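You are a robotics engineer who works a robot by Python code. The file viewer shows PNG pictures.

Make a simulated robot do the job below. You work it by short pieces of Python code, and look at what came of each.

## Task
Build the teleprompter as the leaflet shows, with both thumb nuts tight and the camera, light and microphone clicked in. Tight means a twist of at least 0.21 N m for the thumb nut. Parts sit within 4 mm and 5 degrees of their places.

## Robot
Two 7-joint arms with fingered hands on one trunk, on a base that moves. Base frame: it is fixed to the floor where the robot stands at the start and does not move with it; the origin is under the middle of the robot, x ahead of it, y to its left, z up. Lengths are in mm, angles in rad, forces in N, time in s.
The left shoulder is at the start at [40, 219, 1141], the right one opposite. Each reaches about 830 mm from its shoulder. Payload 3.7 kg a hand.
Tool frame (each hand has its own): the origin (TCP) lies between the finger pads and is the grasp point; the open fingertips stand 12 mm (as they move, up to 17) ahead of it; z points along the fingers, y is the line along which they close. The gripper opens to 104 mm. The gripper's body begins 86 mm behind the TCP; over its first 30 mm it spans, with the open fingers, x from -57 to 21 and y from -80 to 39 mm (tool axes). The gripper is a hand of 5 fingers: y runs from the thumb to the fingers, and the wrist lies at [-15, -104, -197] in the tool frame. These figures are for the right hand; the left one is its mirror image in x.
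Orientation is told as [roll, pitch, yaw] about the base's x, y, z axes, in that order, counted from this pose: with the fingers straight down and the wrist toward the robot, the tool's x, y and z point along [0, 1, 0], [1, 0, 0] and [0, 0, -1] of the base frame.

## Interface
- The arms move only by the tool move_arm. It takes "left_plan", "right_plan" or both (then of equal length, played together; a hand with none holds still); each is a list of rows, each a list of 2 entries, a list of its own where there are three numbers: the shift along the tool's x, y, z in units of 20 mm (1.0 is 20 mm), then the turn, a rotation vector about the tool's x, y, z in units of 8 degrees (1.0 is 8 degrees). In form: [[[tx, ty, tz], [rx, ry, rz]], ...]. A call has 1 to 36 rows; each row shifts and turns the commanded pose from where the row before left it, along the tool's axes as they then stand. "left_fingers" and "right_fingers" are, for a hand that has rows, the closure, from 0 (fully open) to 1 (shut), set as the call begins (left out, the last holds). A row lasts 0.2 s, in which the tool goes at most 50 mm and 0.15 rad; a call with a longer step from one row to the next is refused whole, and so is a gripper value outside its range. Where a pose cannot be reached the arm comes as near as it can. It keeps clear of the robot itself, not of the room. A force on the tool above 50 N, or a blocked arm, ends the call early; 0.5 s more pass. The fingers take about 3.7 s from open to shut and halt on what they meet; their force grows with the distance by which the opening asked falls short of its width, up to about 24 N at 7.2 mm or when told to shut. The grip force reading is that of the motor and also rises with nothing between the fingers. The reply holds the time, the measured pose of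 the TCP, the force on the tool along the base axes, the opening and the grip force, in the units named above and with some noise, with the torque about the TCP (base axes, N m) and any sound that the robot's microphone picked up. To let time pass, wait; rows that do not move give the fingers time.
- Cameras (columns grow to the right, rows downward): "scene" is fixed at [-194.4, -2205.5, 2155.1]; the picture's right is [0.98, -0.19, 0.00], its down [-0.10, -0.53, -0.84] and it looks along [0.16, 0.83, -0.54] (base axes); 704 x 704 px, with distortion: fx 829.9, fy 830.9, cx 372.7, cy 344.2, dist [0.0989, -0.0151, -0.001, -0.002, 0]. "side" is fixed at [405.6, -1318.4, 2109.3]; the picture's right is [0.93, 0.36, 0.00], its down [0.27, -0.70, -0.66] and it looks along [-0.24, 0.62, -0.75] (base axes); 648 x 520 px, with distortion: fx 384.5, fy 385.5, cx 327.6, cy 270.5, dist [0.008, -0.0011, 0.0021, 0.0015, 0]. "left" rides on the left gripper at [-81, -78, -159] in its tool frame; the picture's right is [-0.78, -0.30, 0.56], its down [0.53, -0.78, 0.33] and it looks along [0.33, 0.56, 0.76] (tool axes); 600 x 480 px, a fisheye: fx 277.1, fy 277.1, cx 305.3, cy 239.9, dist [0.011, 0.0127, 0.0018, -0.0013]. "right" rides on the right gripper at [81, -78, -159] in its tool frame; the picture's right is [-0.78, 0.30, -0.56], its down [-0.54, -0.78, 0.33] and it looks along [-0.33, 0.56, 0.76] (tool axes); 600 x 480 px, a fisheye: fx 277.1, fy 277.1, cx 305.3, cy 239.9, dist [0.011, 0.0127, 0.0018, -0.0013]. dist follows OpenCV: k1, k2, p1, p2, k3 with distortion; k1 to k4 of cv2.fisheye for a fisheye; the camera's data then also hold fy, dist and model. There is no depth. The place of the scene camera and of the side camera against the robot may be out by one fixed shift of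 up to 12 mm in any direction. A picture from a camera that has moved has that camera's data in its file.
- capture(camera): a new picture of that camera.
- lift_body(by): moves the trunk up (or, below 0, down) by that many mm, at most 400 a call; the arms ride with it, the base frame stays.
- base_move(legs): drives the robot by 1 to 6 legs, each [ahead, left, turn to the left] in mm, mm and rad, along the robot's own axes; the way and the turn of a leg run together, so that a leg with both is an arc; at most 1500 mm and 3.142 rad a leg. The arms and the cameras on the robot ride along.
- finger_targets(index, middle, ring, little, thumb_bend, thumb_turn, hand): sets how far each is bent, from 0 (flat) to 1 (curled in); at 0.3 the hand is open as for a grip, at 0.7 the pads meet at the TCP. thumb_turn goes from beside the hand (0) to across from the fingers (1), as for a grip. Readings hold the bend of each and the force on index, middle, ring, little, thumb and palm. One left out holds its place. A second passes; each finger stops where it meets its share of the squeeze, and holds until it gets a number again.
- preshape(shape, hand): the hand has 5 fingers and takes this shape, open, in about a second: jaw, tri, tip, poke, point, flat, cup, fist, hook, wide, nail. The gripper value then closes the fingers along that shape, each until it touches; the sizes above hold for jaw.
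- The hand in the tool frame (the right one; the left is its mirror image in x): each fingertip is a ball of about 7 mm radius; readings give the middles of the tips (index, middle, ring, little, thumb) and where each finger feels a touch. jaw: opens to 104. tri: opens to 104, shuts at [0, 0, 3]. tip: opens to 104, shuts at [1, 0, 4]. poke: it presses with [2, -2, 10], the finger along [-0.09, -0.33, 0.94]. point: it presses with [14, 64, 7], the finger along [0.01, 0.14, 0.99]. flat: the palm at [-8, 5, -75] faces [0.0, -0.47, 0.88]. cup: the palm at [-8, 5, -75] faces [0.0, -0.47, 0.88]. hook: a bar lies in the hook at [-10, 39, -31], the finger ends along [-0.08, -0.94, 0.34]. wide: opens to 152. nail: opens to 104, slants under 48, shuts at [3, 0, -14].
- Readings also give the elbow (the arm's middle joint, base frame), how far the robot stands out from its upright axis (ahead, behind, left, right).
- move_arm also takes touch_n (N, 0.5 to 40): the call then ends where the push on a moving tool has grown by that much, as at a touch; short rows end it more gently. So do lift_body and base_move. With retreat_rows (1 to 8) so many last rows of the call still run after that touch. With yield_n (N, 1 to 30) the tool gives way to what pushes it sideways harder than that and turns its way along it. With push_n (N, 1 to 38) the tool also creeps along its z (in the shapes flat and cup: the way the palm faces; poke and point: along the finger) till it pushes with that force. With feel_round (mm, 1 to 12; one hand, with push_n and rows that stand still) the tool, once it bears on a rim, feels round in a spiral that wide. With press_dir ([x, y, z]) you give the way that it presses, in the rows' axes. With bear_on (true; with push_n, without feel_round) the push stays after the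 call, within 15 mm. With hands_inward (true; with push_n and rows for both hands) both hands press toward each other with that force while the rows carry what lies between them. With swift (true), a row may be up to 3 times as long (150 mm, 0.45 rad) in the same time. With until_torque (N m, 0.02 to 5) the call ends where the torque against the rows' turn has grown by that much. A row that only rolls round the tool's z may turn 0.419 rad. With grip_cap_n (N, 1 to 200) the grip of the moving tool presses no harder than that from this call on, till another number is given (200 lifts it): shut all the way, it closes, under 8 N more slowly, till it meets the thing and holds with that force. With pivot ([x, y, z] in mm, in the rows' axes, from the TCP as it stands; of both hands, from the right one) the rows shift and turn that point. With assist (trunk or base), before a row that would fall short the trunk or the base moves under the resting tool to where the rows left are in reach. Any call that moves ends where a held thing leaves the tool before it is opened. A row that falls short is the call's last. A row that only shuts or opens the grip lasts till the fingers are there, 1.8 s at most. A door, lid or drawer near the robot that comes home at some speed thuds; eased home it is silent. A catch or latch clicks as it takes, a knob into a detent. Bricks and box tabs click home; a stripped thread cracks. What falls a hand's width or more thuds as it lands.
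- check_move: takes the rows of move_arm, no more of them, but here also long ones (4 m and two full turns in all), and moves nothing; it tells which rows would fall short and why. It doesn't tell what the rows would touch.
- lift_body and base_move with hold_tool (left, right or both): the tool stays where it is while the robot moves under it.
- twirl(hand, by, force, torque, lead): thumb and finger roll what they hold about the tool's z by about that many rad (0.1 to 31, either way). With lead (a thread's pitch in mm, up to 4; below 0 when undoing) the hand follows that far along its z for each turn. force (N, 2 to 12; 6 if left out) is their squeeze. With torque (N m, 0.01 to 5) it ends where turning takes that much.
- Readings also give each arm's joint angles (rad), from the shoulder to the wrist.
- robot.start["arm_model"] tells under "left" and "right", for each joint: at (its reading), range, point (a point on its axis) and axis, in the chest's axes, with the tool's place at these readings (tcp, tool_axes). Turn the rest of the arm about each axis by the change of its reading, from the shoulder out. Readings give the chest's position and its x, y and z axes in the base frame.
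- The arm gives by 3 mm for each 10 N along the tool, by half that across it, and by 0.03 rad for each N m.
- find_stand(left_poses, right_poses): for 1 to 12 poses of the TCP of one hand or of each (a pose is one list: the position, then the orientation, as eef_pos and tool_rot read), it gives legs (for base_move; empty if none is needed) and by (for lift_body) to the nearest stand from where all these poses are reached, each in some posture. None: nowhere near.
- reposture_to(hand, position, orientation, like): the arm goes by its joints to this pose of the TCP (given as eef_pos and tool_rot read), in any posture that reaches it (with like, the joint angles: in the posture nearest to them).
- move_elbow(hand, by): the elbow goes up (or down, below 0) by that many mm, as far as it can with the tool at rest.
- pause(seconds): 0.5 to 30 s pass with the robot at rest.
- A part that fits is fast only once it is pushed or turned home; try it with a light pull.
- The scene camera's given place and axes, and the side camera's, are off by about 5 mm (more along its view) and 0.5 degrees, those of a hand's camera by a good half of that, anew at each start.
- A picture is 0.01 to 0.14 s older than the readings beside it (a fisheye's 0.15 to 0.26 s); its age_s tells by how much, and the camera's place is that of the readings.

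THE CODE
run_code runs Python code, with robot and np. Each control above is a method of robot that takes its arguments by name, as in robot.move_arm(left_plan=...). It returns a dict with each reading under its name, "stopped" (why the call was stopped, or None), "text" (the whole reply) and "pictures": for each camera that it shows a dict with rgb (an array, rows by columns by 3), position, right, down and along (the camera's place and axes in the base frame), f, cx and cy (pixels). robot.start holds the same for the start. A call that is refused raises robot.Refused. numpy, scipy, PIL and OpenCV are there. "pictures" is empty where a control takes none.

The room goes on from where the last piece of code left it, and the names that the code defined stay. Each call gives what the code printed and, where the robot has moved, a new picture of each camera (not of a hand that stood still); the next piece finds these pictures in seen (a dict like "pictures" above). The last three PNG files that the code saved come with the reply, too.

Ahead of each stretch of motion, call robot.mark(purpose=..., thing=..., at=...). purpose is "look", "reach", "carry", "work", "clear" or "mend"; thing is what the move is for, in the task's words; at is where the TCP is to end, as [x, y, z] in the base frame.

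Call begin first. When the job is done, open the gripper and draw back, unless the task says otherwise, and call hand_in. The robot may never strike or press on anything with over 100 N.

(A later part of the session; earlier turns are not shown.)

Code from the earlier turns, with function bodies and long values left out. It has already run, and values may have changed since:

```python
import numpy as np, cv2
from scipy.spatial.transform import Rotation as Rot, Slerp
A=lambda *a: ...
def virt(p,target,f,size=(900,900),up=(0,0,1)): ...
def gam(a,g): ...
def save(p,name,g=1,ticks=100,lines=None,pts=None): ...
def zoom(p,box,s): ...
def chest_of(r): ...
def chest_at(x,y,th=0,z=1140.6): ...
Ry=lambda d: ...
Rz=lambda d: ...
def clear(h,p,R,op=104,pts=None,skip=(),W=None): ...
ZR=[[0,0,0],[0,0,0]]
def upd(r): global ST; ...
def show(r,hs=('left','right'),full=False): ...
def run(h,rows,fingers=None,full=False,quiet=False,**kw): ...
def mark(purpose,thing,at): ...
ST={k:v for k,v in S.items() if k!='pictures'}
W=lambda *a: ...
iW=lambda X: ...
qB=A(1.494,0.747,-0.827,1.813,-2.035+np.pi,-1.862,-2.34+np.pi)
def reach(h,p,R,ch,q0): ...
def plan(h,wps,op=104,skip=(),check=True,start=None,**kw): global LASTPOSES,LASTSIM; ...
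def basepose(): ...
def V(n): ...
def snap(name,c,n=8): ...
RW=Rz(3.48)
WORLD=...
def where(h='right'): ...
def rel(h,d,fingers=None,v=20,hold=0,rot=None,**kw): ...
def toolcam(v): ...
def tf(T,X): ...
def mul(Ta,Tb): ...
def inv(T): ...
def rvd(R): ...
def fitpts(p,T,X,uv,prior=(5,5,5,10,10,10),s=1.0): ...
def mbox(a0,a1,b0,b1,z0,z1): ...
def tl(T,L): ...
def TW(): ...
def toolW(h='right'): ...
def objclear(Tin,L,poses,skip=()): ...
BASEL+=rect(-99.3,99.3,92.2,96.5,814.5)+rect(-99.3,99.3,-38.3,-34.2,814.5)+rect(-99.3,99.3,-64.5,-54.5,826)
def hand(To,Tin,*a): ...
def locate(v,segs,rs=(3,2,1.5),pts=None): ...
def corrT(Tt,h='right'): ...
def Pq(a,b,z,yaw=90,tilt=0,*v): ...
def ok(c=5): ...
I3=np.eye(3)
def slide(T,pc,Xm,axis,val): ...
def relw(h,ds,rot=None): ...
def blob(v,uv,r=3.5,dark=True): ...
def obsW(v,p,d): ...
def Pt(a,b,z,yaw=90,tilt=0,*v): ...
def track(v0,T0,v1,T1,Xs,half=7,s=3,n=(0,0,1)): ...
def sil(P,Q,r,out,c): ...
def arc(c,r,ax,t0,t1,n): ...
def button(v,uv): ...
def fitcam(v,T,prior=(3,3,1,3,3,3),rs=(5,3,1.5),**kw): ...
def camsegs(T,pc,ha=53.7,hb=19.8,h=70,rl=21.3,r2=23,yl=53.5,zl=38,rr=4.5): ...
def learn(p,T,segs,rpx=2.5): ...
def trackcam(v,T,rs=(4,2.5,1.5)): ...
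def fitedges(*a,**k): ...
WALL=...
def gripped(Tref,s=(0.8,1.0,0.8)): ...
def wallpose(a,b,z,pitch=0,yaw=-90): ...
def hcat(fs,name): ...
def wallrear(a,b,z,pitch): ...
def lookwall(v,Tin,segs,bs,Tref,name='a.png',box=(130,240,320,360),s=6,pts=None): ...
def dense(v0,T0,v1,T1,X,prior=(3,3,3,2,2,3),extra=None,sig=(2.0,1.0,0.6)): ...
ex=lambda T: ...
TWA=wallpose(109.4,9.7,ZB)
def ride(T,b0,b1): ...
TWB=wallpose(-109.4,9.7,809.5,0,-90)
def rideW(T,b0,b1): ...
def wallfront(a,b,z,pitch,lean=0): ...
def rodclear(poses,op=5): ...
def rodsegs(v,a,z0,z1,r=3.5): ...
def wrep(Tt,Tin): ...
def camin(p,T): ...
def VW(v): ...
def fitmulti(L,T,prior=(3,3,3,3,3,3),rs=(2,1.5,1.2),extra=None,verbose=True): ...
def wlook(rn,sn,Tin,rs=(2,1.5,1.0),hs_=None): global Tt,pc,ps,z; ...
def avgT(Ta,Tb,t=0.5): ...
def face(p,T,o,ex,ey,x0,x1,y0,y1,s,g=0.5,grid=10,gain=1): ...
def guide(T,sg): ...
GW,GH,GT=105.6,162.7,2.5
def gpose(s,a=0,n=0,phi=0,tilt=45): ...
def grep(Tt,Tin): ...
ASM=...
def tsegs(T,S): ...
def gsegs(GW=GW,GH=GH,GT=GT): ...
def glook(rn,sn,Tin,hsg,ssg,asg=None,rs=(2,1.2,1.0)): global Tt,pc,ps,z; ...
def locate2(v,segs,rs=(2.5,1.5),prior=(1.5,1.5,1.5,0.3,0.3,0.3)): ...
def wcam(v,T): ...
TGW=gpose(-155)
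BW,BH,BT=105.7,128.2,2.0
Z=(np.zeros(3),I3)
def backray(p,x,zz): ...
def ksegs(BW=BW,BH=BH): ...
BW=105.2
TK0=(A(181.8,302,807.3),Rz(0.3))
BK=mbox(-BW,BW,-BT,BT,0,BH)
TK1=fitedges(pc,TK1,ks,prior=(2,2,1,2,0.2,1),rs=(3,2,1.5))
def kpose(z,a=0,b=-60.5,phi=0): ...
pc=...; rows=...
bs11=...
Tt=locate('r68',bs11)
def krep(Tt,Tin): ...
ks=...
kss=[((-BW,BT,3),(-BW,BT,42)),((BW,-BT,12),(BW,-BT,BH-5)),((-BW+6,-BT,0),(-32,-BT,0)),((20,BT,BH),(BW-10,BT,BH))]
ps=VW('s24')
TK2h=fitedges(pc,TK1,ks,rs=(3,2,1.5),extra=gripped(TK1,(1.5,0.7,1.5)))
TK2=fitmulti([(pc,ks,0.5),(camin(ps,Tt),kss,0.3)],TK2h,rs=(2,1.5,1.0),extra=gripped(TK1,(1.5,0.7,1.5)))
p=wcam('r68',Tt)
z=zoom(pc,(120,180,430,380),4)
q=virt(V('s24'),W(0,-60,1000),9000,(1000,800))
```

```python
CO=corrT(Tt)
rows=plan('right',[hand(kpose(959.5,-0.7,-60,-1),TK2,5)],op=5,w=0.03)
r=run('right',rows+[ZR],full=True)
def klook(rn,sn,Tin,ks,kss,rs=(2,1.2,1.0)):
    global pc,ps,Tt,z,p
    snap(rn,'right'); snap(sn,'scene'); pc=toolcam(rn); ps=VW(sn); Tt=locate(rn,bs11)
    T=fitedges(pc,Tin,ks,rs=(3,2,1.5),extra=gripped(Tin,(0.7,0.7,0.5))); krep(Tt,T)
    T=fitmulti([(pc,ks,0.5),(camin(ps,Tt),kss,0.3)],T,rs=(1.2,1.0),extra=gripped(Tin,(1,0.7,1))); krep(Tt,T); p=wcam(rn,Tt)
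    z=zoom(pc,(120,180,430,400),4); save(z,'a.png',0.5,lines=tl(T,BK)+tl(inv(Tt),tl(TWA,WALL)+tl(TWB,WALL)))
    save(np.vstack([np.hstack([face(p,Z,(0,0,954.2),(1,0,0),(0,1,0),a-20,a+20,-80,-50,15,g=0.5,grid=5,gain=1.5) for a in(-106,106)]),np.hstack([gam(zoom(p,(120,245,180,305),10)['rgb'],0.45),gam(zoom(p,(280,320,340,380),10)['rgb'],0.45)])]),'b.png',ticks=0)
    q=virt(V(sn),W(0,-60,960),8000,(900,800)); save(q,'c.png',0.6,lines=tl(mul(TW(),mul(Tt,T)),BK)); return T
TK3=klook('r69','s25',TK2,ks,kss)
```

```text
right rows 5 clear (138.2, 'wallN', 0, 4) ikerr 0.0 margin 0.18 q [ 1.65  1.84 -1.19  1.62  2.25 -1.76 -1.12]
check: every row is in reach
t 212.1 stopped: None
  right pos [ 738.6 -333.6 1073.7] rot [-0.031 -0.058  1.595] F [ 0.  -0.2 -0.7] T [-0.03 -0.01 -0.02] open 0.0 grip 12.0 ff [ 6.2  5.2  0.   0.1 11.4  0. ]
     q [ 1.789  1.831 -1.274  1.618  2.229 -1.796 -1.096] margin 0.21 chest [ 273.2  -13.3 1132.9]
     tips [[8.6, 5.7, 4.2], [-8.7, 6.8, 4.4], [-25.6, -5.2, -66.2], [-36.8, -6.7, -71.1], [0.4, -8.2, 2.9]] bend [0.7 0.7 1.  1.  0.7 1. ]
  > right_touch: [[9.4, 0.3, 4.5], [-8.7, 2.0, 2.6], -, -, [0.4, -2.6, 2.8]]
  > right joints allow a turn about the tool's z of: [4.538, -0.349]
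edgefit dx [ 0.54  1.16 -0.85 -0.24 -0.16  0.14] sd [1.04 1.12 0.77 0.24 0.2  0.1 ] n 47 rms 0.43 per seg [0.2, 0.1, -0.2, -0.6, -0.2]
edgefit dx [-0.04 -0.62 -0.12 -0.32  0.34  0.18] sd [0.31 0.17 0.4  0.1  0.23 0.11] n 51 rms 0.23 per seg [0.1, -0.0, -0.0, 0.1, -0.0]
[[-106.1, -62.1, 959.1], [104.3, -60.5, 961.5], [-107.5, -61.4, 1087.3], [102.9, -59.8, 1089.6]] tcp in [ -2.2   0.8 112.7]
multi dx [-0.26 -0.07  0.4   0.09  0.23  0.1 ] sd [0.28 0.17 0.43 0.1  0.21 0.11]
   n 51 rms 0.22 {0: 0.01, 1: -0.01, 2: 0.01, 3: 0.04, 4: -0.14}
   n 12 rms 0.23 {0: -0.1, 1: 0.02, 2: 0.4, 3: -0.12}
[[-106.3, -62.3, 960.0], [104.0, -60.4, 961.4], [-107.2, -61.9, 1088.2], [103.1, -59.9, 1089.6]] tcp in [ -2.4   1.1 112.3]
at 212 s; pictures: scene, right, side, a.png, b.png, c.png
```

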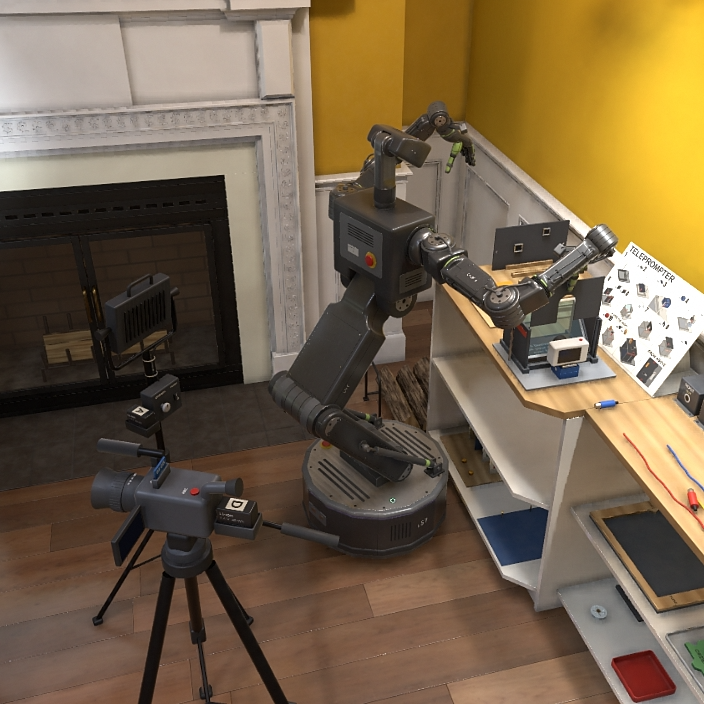

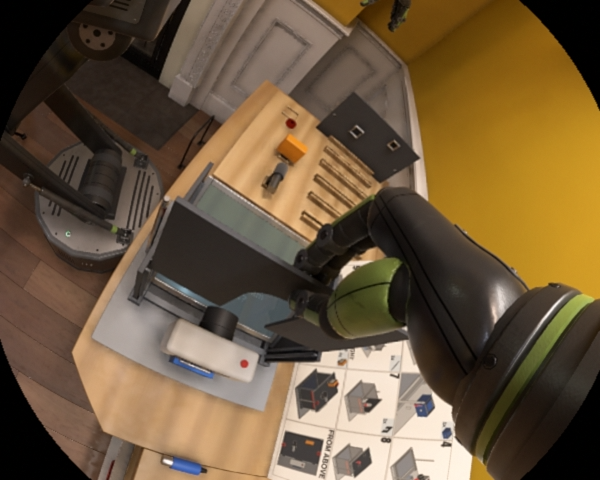

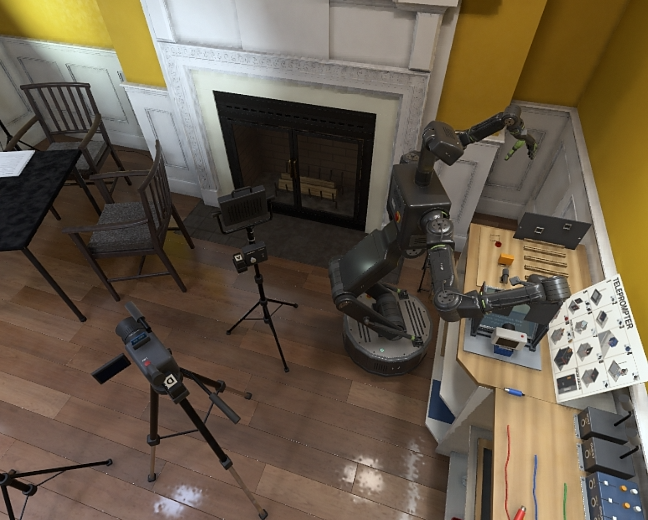

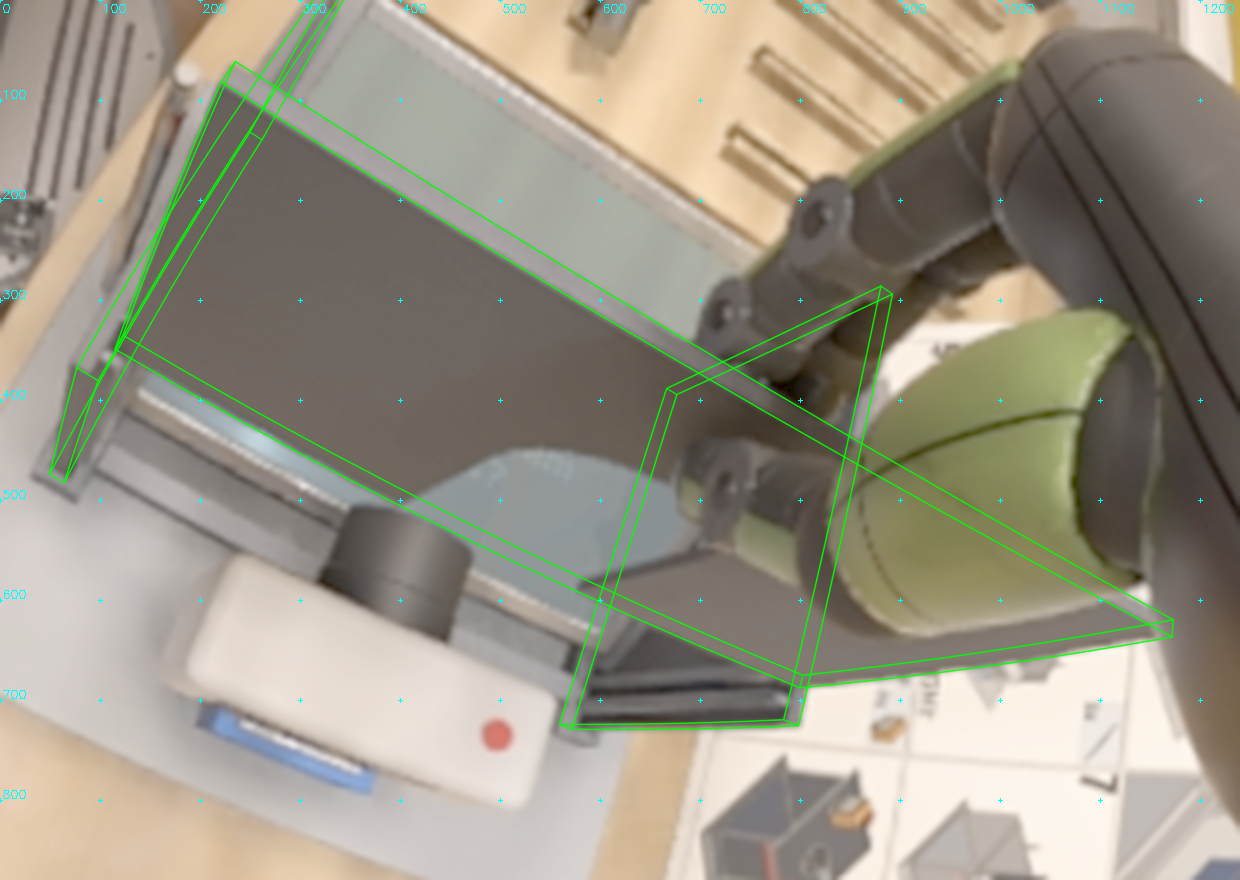

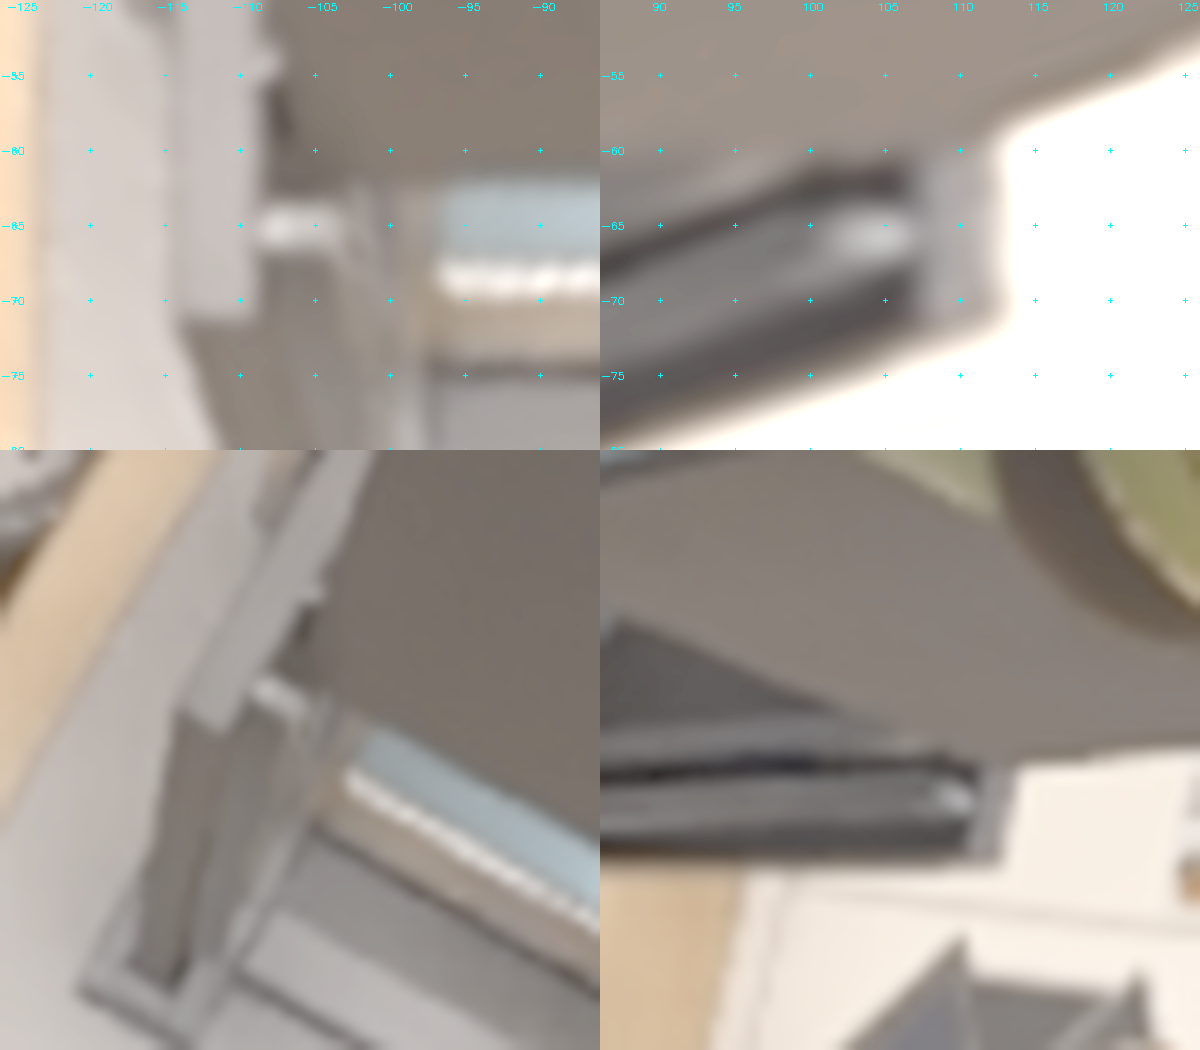

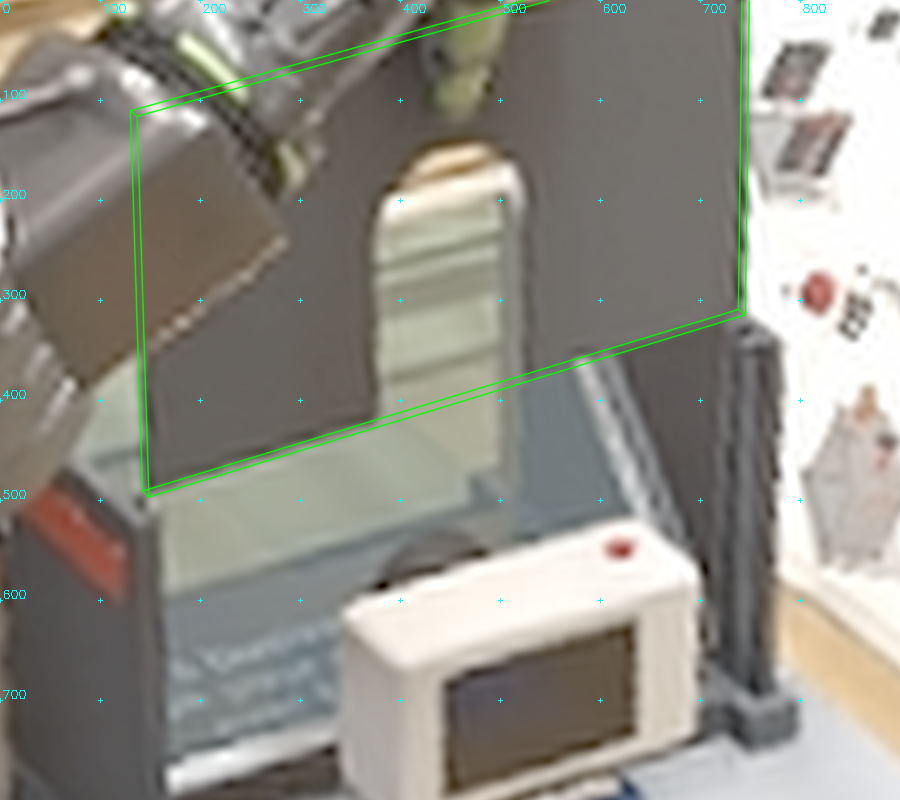

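```python
CO=corrT(Tt)
rows=plan('right',[hand(kpose(957.5,-0.9,-59.8,-0.6),TK3,2.5),hand(kpose(942,-0.9,-59.8,0),TK3,4),hand(kpose(900,-0.5,-59.8,0),TK3,5),hand(kpose(819,0,-59.8,0),TK3,5)],op=5,w=0.03,skip=('cam','lens'))
print([clear('right',*LASTPOSES[-1],op=o) for o in (5,30)])
r=run('right',rows,touch_n=3.5,full=True); print(where())
snap('r70','right'); snap('s26','scene'); snap('d13','side'); pc=toolcam('r70'); Tt=locate('r70',bs11); krep(Tt,TK3)
z=zoom(pc,(50,100,450,480),3); save(z,'a.png',0.5,lines=tl(TK3,BK)+tl(inv(Tt),tl(TWA,WALL)+tl(TWB,WALL))); save(z,'b.png',0.45)
q=virt(V('d13'),W(0,-30,900),5000,(900,800)); save(q,'c.png',0.6,lines=tl(mul(TW(),mul(Tt,TK3)),BK))
```

```text
right rows 32 clear (57.2, 'wallF', 35, 31) ikerr 0.0 margin 0.23 q [ 1.56  1.93 -1.6   1.71  2.26 -1.37 -1.42]
check: every row is in reach
[(10.3, 'cam', 40), (3.6, 'cam', 40)]
t 215.3 stopped: stopped in row 14 (right hand): the force on the tool changed by as much as was asked; the commanded pose now lies on the row's line, as far along as the tool got
  right pos [ 739.9 -332.7 1028.9] rot [-0.025 -0.061  1.586] F [-0.6  0.2  0.7] T [ 0.   -0.09 -0.02] open 0.0 grip 12.8 ff [ 6.   5.4  0.1  0.  11.6  0.1]
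     q [ 1.74   1.894 -1.389  1.674  2.231 -1.665 -1.187] margin 0.34 chest [ 272.9  -13.3 1132.9]
     tips [[8.6, 6.1, 4.1], [-8.0, 5.5, 3.5], [-25.4, -4.4, -65.3], [-36.8, -6.7, -71.1], [1.5, -8.0, 2.2]] bend [0.7  0.71 1.   1.   0.7  1.  ]
  > right_touch: [[9.3, 1.5, 4.3], [-8.3, 0.9, 1.9], -, -, [0.6, -2.9, 3.4]]
  > right joints allow a turn about the tool's z of: [4.538, -0.698]
  > stopped in row 14 (right hand): the force on the tool changed by as much as was asked; the commanded pose now lies on the row's line, as far along as the tool got
(array([  -3.5,  -57.6, 1028.4]), array([-1.44, -3.45, 87.41]))
edgefit dx [-0.17  0.06 -0.08 -0.16 -0.38 -0.18] sd [1.08 0.86 0.68 0.23 0.25 0.09] n 51 rms 0.44 per seg [0.1, 0.1, -0.2, -0.7, -0.4]
[[-106.9, -58.0, 916.4], [103.5, -59.1, 915.7], [-106.4, -58.2, 1044.6], [104.0, -59.3, 1043.9]] tcp in [ -2.4   1.1 112.3]
at 215 s; pictures: scene, right, side, a.png, b.png, c.png
```

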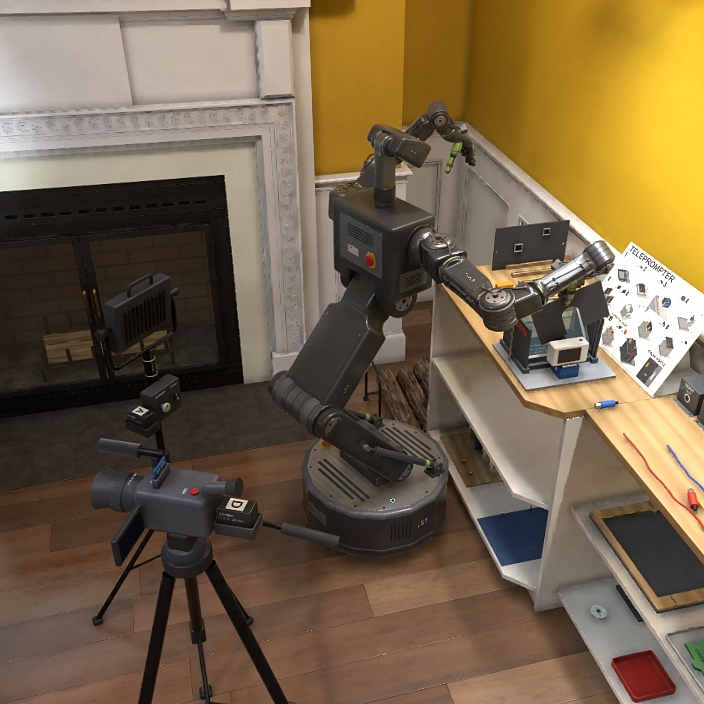

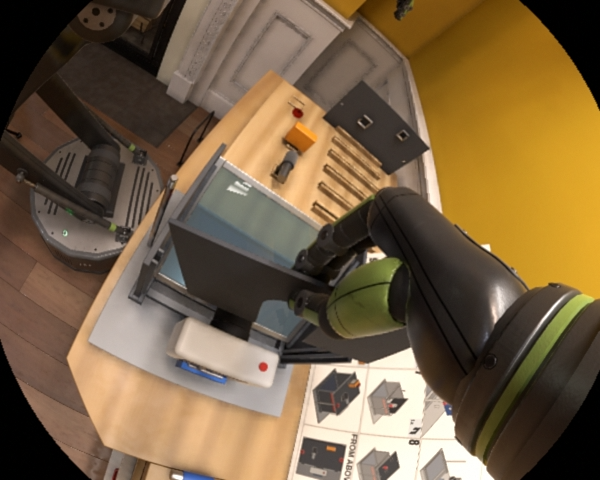

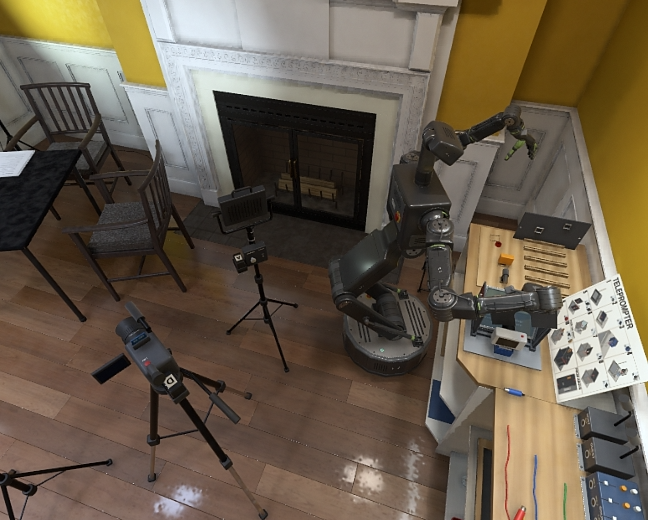

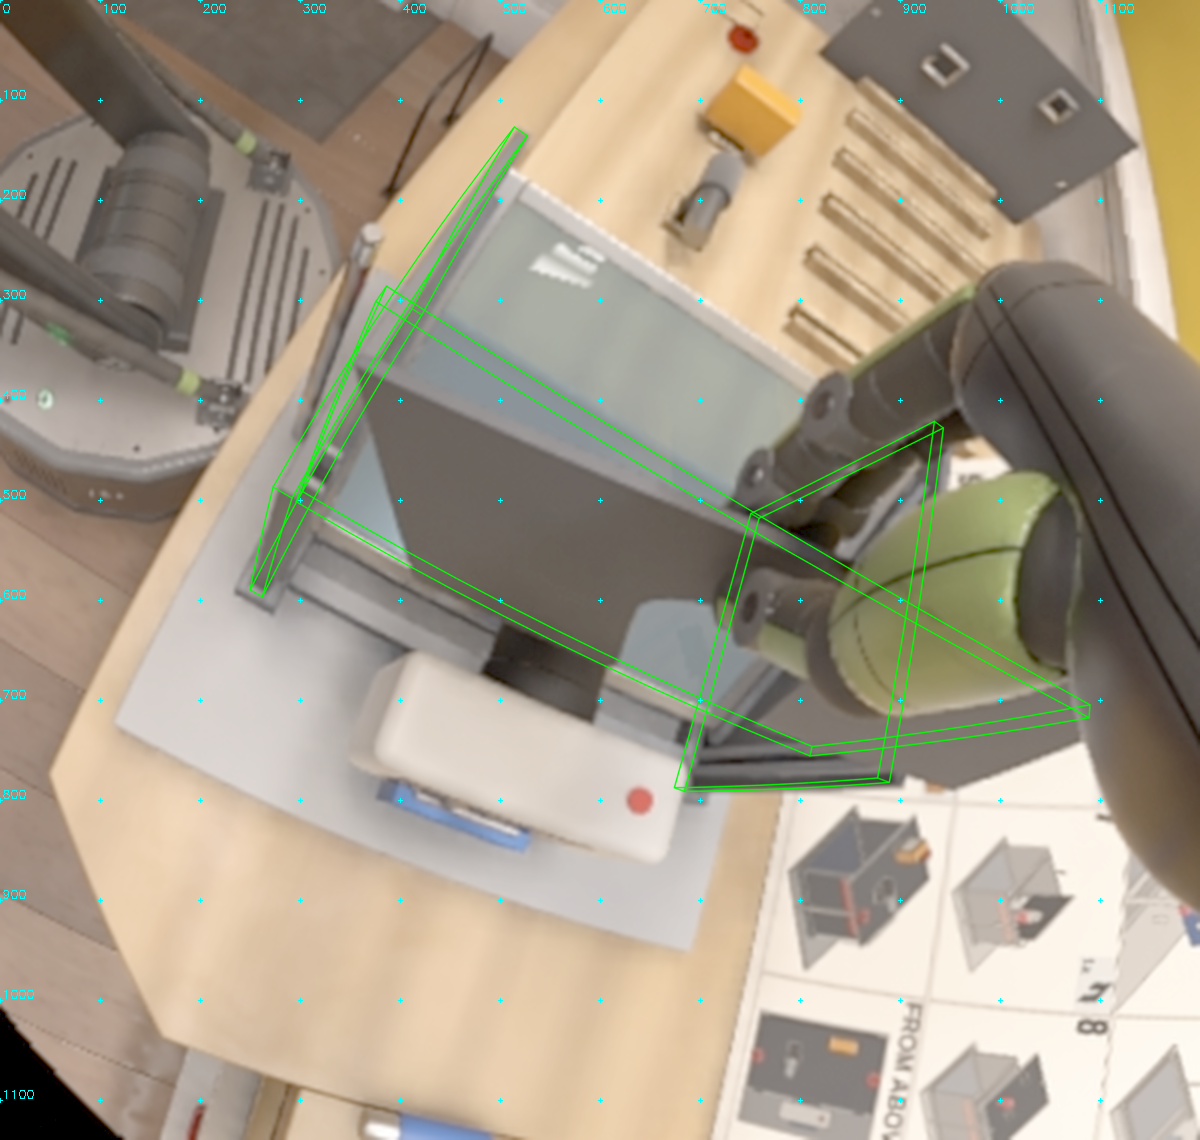

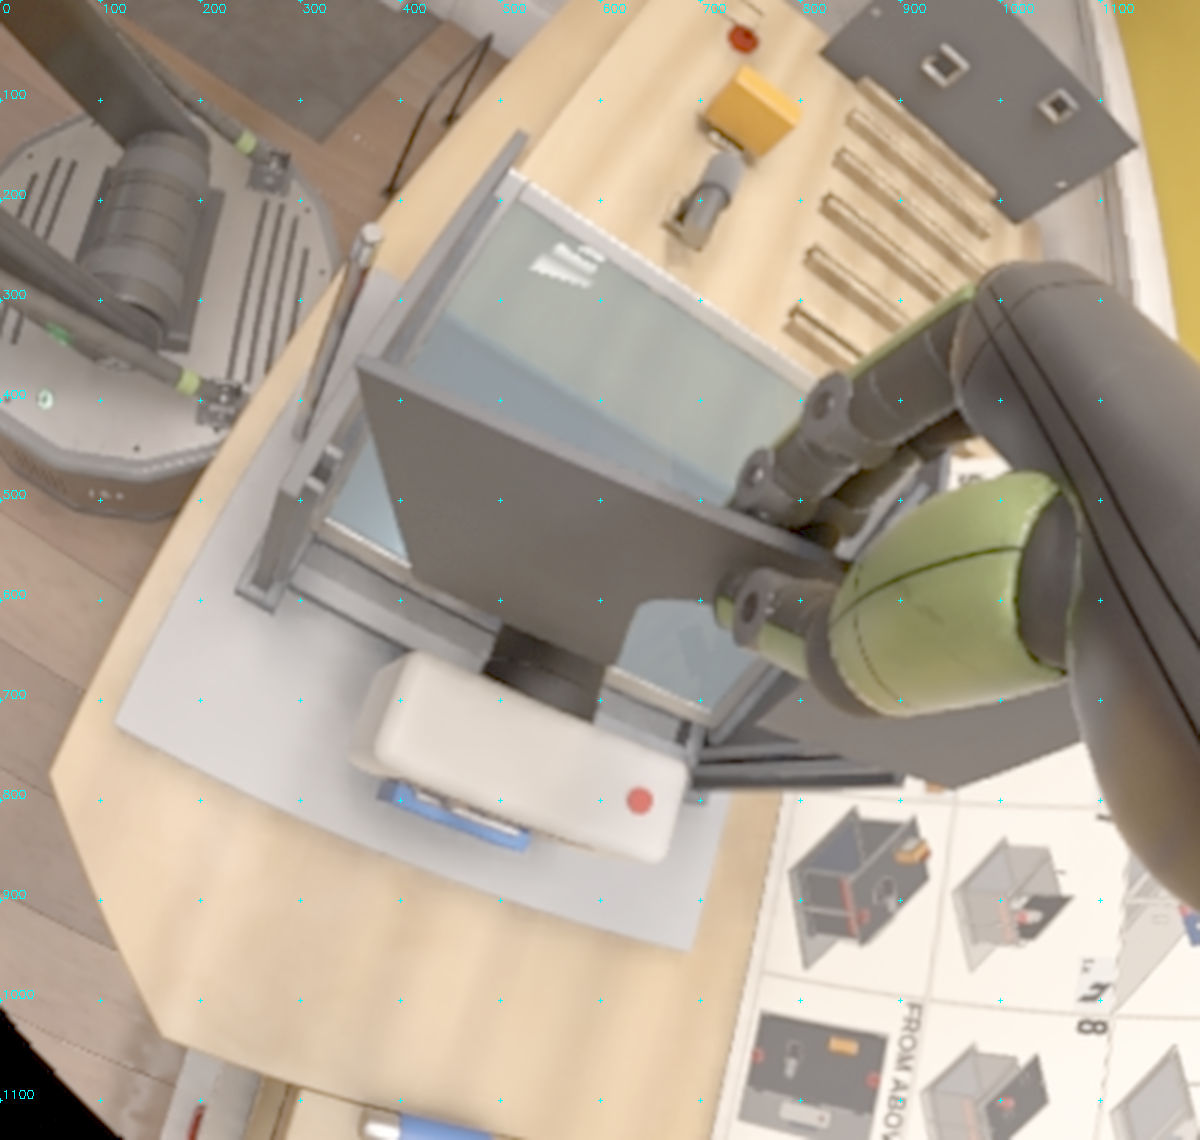

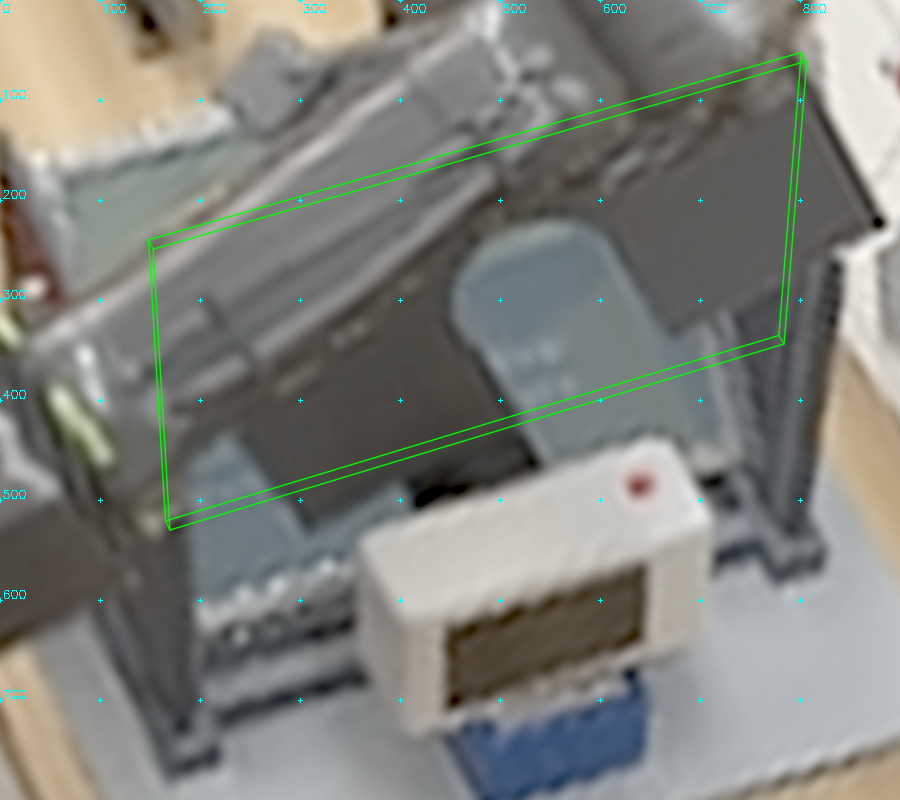

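```python
T=fitpts(z,TK3,[(-BW,-BT,BH),(-BW,BT,BH),(-BW,-BT,0),(BW,-BT,0)],[(357,370),(362,353),(413,572),(957,790)],s=3,prior=(60,10,30,10,30,10))
ks=[((-BW,-BT,10),(-BW,-BT,BH-30)),((-BW+6,-BT,BH),(-15,-BT,BH)),((BW,-BT,3),(BW,-BT,50)),((-BW+6,-BT,0),(-65,-BT,0)),((35,-BT,0),(BW-3,-BT,0))]
TK4=fitedges(pc,T,ks,rs=(2,1.5),extra=gripped(TK3,(2,0.7,2))); krep(Tt,TK4); print(rvd(mul(Tt,TK4)[1]))
p=wcam('r70',Tt); ps=VW('s26')
save(z,'a.png',0.5,lines=tl(TK4,BK))
save(np.vstack([np.hstack([face(p,Z,(0,0,954.2),(1,0,0),(0,1,0),a-20,a+20,-80,-50,15,g=0.5,grid=5,gain=1.5) for a in(-106,110)]),np.hstack([face(p,Z,(0,0,954.2),(1,0,0),(0,1,0),a-20,a+20,55,95,15,g=0.5,grid=5,gain=1.5) for a in(-106,110)])]),'b.png',ticks=0)
q=virt(V('s26'),W(0,-30,930),8000,(1100,900)); save(q,'c.png',0.6,lines=tl(mul(TW(),mul(Tt,TK4)),BK)+tl(TW(),tl(TWA,WALL)+tl(TWB,WALL)))
```

```text
dx [ 39.61  -0.91  13.74   2.33 -20.51  -3.31] res [-2.4 -1.5  2.4  1.6 -0.1  0.  -0.  -0.1]
edgefit dx [-0.94 -0.36 -4.97 -2.21 -1.62 -0.13] sd [0.35 0.21 0.74 0.15 0.46 0.2 ] n 37 rms 0.19 per seg [-0.0, 0.0, 0.1, -0.0, -0.1]
[[-58.6, -52.3, 885.5], [136.2, -67.4, 963.8], [-106.3, -50.9, 1004.5], [88.5, -65.9, 1082.8]] tcp in [ -0.9   0.9 112.1]
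[  0.156 -21.859  -4.178]
at 215 s; pictures: a.png, b.png, c.png
```

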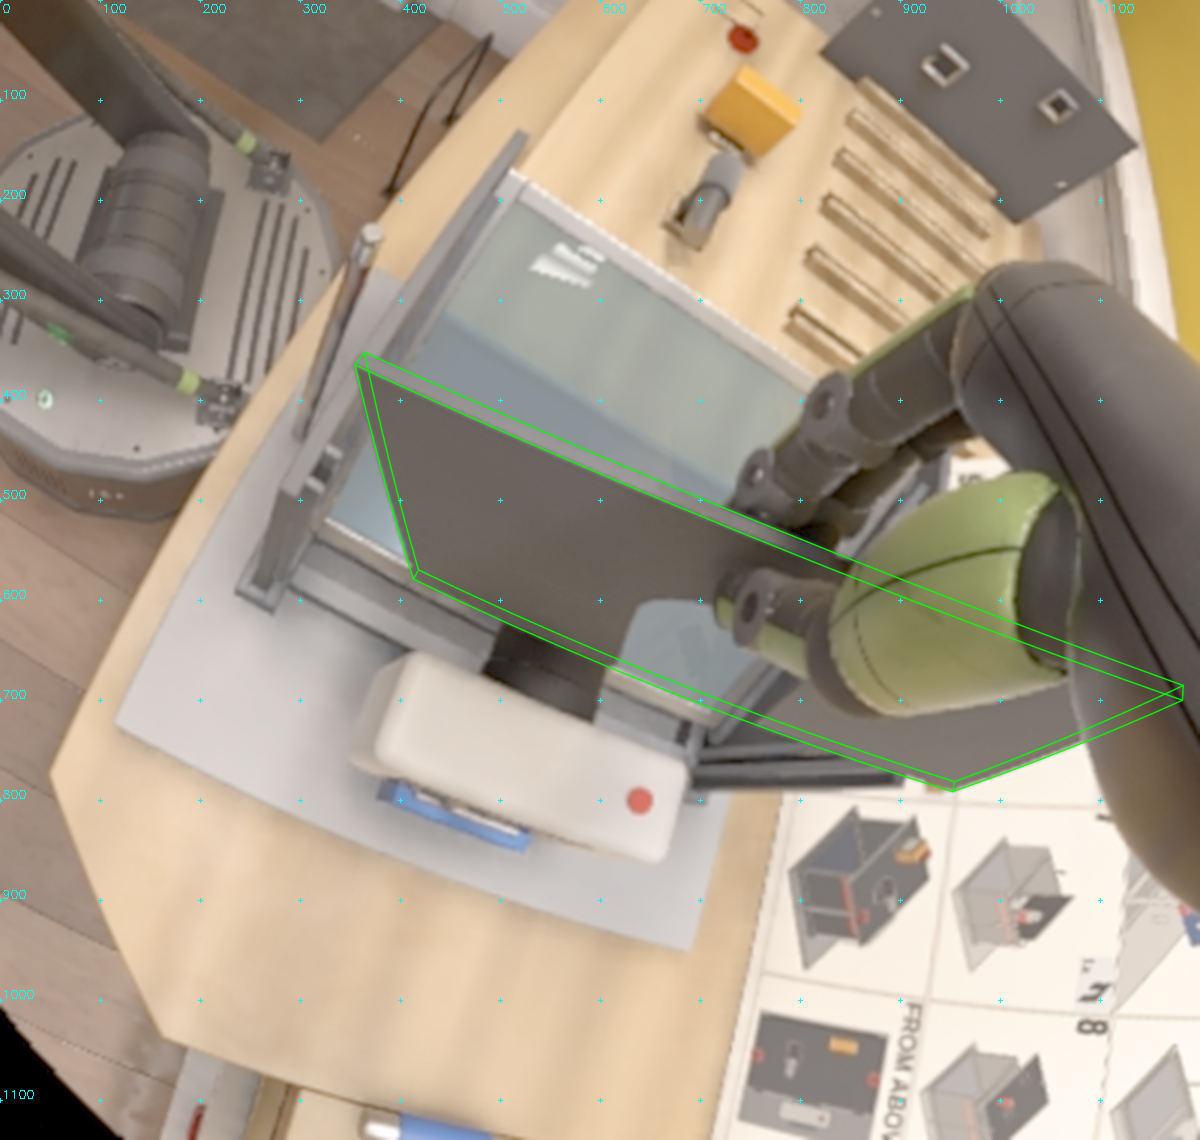

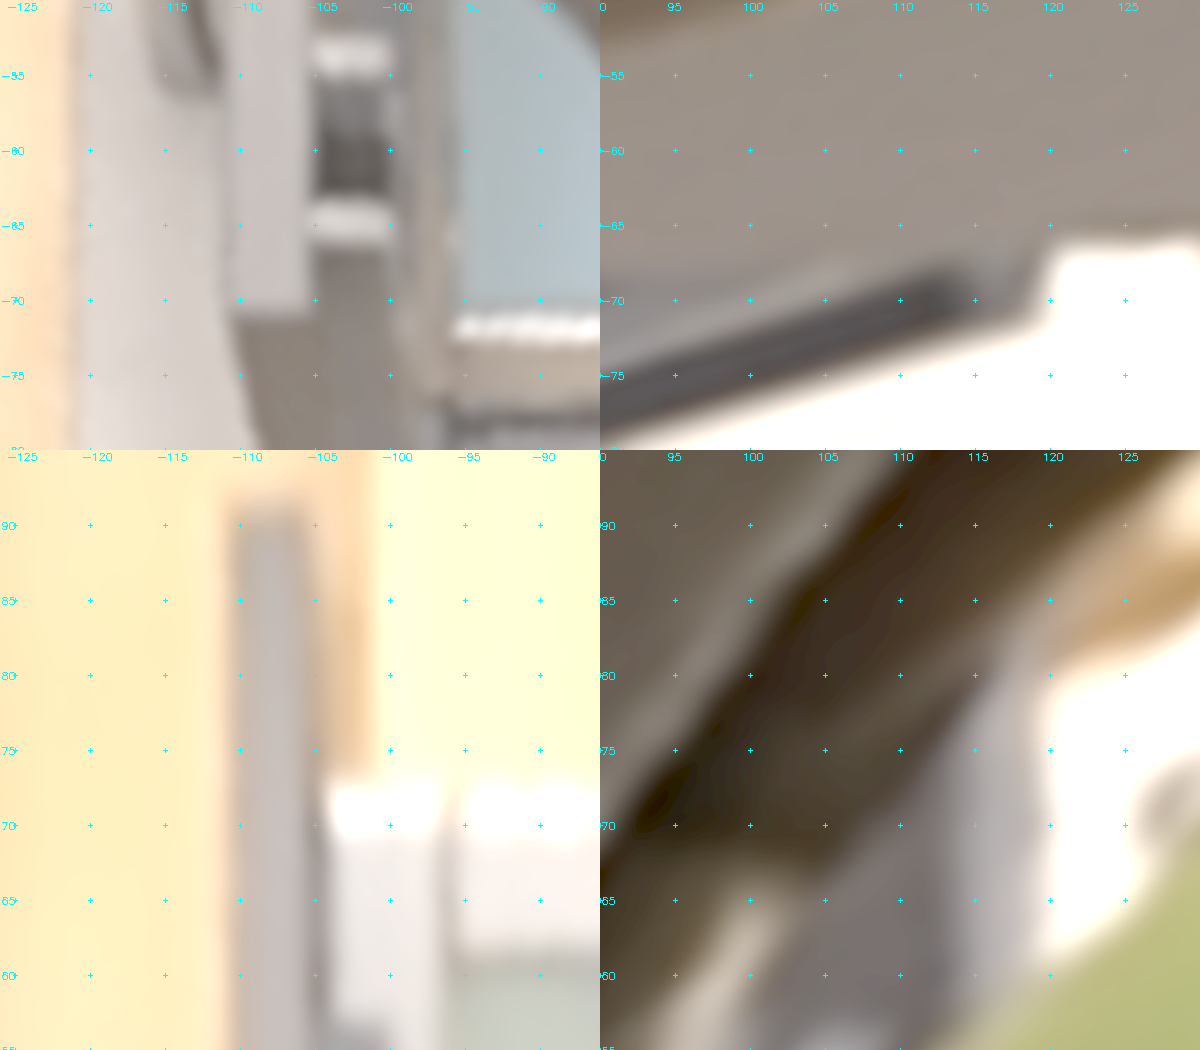

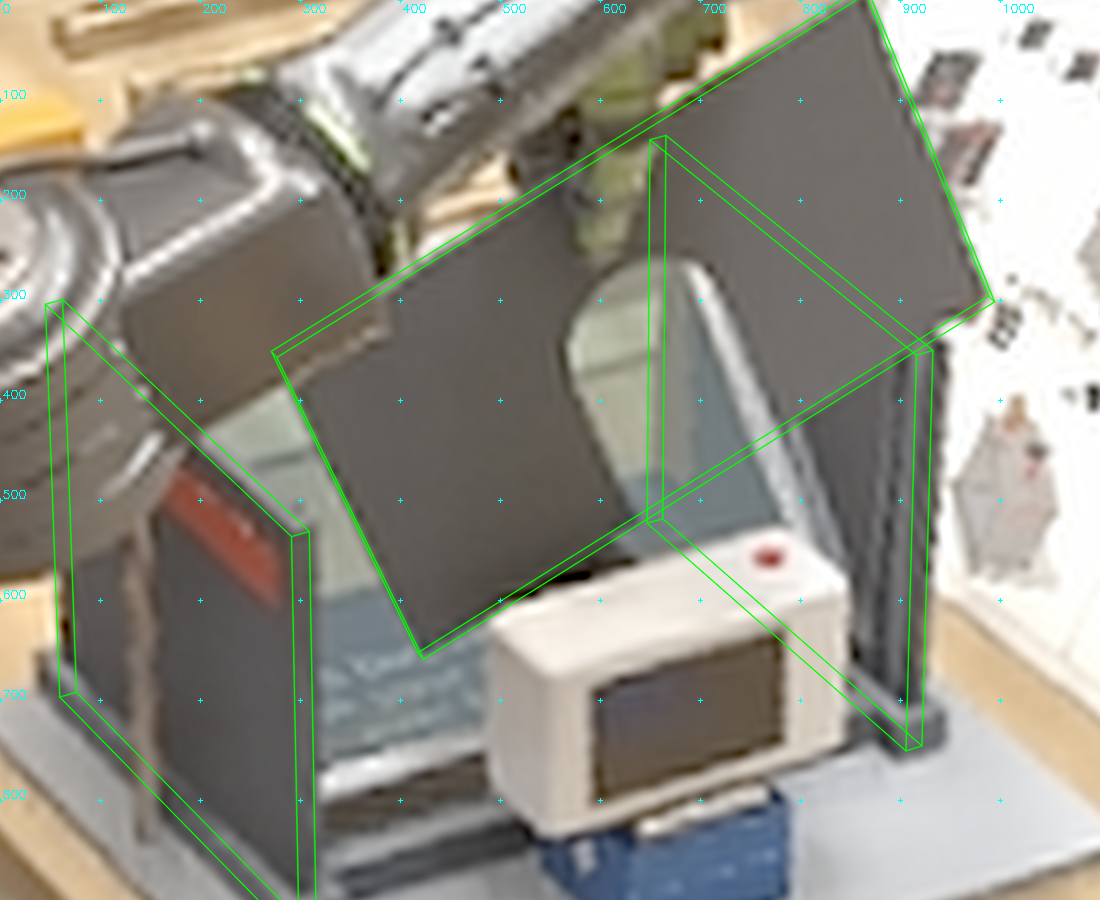

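```python
CO=corrT(Tt); Tn=mul(Tt,TK4)
def kpiv(a,b,z,R,x=81): return (A(a,b,z)-R@A(x,0,0),R)
c0=tf(Tn,(81,0,0)); print(c0)
Rm=Rot.from_rotvec(Rot.from_matrix(Tn[1]).as_rotvec()/2).as_matrix()
wps=[hand(kpiv(c0[0],c0[1],c0[2]+3,Tn[1]),TK4,4),hand(kpiv(114,-63,959,Rm),TK4,8),hand(kpiv(115,-60,959,I3),TK4,8)]
rows=plan('right',wps,op=5,w=0.05)
ch=chest_of(ST)
for zz in (960,900,825): print(reach('right',*hand(kpose(zz),TK4),ch,A(ST['right_joint angles'])),clear('right',*hand(kpose(zz),TK4),op=20))
```

```text
[113.769 -65.633 954.79 ]
right rows 11 clear (102.4, 'cam', 40, 0) ikerr 0.4 margin 0.03 q [-0.17  1.8   0.21  1.14  2.52 -1.93 -1.23]
check: every row is in reach
(np.float64(0.06785626674029088), array([ 0.468,  1.732, -0.288,  1.313,  2.454, -1.939, -1.115])) (138.0, 'wallF', 10)
(np.float64(0.11372585811587), array([ 1.5  ,  1.659, -1.332,  1.37 ,  2.321, -1.893, -1.138])) (84.3, 'cam', 40)
(np.float64(0.29794482580993886), array([ 1.442,  1.67 , -1.53 ,  1.384,  2.337, -1.709, -1.313])) (9.6, 'cam', 40)
at 215 s; pictures: scene, side
```

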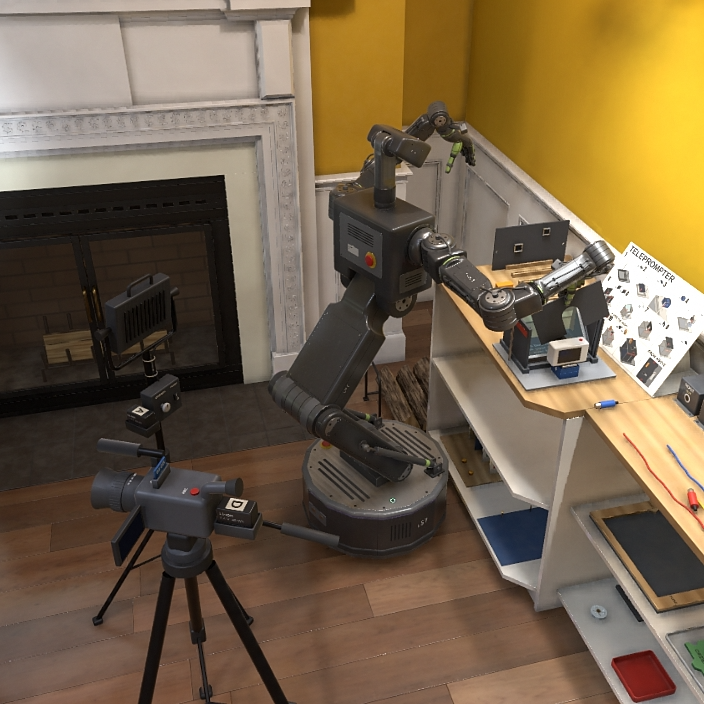

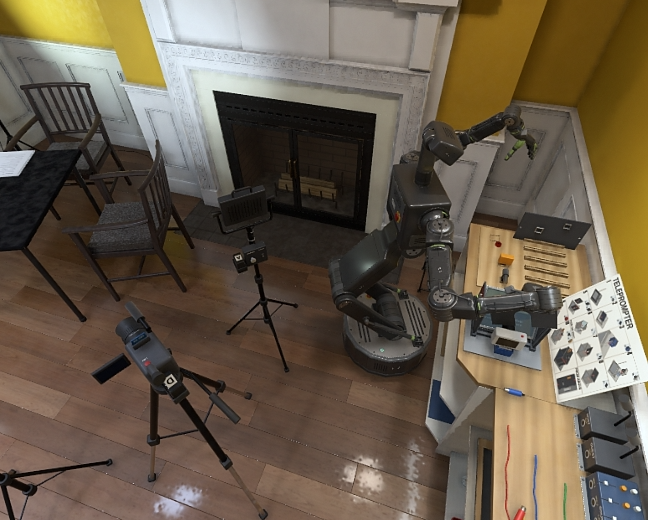

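```python
b0=basepose()
tg={'kdrag':hand(kpiv(115,-60,959,I3),TK4),'k960':hand(kpose(960),TK4),'k825':hand(kpose(825),TK4),'lpick':Pq(183,559,945),'lid_t':Pq(0,80,980,90,90),'lid_t100':Pq(0,80,980,90,100),'nutF':Pq(127,0,975,0),'nutP':Pq(26,400,815,0)}
print(list(tg))
for dz in (-100,0,60,120,180):
    ch=chest_at(b0[0],b0[1],b0[2],1133+dz); print(dz,[round(float(reach('right',p[0],p[1],ch,qB)[0]),2) for p in tg.values()])
```

```text
['kdrag', 'k960', 'k825', 'lpick', 'lid_t', 'lid_t100', 'nutF', 'nutP']
-100 [-1.0, -1.0, 0.12, -1.0, 0.03, -1.0, 0.49, 0.24]
0 [-1.0, 0.06, 0.35, -1.0, 0.06, 0.03, 0.55, 0.27]
60 [0.05, 0.18, 0.44, -1.0, 0.09, 0.05, 0.54, 0.35]
120 [0.21, 0.32, 0.42, -1.0, 0.12, 0.07, 0.58, 0.47]
180 [0.33, 0.44, 0.43, -1.0, 0.14, 0.09, 0.65, 0.62]
at 215 s; pictures: none, as the robot has not moved
```

```python
mark('mend','back panel',hand(kpiv(115,-60,959,I3),TK4)[0])
r=rel('right',(0,0,10),v=5,quiet=True)
r=upd(robot.lift_body(by=150,hold_tool='right')); show(r,('right',)); print(where())
wps=[hand(kpiv(114,-63,963,Rm),TK4,8),hand(kpiv(115,-60,959,I3),TK4,8)]
rows=plan('right',wps,op=5,w=0.06)
if ok(5):
    r=run('right',rows+[ZR],full=True)
    snap('r71','right'); snap('s27','scene'); snap('d14','side'); pc=toolcam('r71'); ps=VW('s27'); Tt=locate('r71',bs11); krep(Tt,TK4); p=wcam('r71',Tt)
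    z=zoom(pc,(100,100,500,480),3); save(z,'a.png',0.5,lines=tl(TK4,BK)+tl(inv(Tt),tl(TWA,WALL)+tl(TWB,WALL)+BASEL[:1]))
    save(np.vstack([np.hstack([face(p,Z,(0,0,954.2),(1,0,0),(0,1,0),a-20,a+20,-80,-50,15,g=0.5,grid=5,gain=1.5) for a in(-106,110)]),np.hstack([face(p,Z,(0,0,954.2),(1,0,0),(0,1,0),a-20,a+20,55,95,15,g=0.5,grid=5,gain=1.5) for a in(-106,110)])]),'b.png',ticks=0)
    q=virt(V('s27'),W(0,-30,950),8000,(1100,900)); save(q,'c.png',0.6,lines=tl(mul(TW(),mul(Tt,TK4)),BK)+tl(TW(),tl(TWA,WALL)+tl(TWB,WALL)))
```

```text
t 218.5 stopped: None
  right pos [ 742.1 -332.5 1037.5] rot [-0.025 -0.061  1.586] F [ 0.  -0.1 -0.7] T [-0.02 -0.03 -0.01] open 0.0 grip 11.9 ff [ 6.1  4.8  0.1  0.  11.2  0. ]
     q [ 1.712  1.948 -1.669  1.709  2.21  -1.433 -1.386] margin 0.57 chest [ 274.2  -10.9 1234.9]
  > right_touch: [[8.7, 0.8, 4.2], [-9.3, 2.3, 3.0], -, -, [0.3, -2.8, 2.4]]
  > right hand out of reach, approached as far as the arm can: row 1
(array([  -3.5,  -57.9, 1037.8]), array([-1.44, -3.46, 87.41]))
right rows 9 clear (112.2, 'cam', 40, 0) ikerr 0.0 margin 0.17 q [ 1.53  1.56 -1.49  1.22  2.3  -1.83 -1.27]
check: every row is in reach
t 220.6 stopped: None
  right pos [ 777.5 -330.8 1070.2] rot [ 0.351 -0.047  1.639] F [-1.3  0.  -1. ] T [-0.01 -0.03 -0.01] open 0.0 grip 12.1 ff [ 5.9  5.   0.1  0.  11.   0.1]
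     q [ 1.656  1.574 -1.611  1.232  2.299 -1.831 -1.271] margin 0.18 chest [ 273.8  -11.4 1234.3]
     tips [[8.6, 6.1, 4.1], [-9.5, 7.4, 3.1], [-25.4, -4.4, -65.3], [-36.8, -6.7, -71.1], [-0.7, -7.7, 3.1]] bend [0.7 0.7 1.  1.  0.7 1. ]
  > right_touch: [[7.5, 1.3, 3.6], [-9.5, 2.6, 3.6], -, -, [-0.1, -3.0, 3.2]]
  > right joints allow a turn about the tool's z of: [2.443, -0.349]
edgefit dx [ 2.23 -0.22 -1.82 -0.08  0.15  0.07] sd [1.29 0.92 0.72 0.19 0.24 0.11] n 45 rms 0.31 per seg [0.2, 0.0, -0.2, -0.3, -0.2]
[[-68.0, -60.1, 954.9], [142.4, -59.5, 957.8], [-69.8, -59.9, 1083.1], [140.6, -59.3, 1086.0]] tcp in [ -0.9   0.9 112.1]
at 221 s; pictures: scene, right, left, side, a.png, b.png, c.png
```

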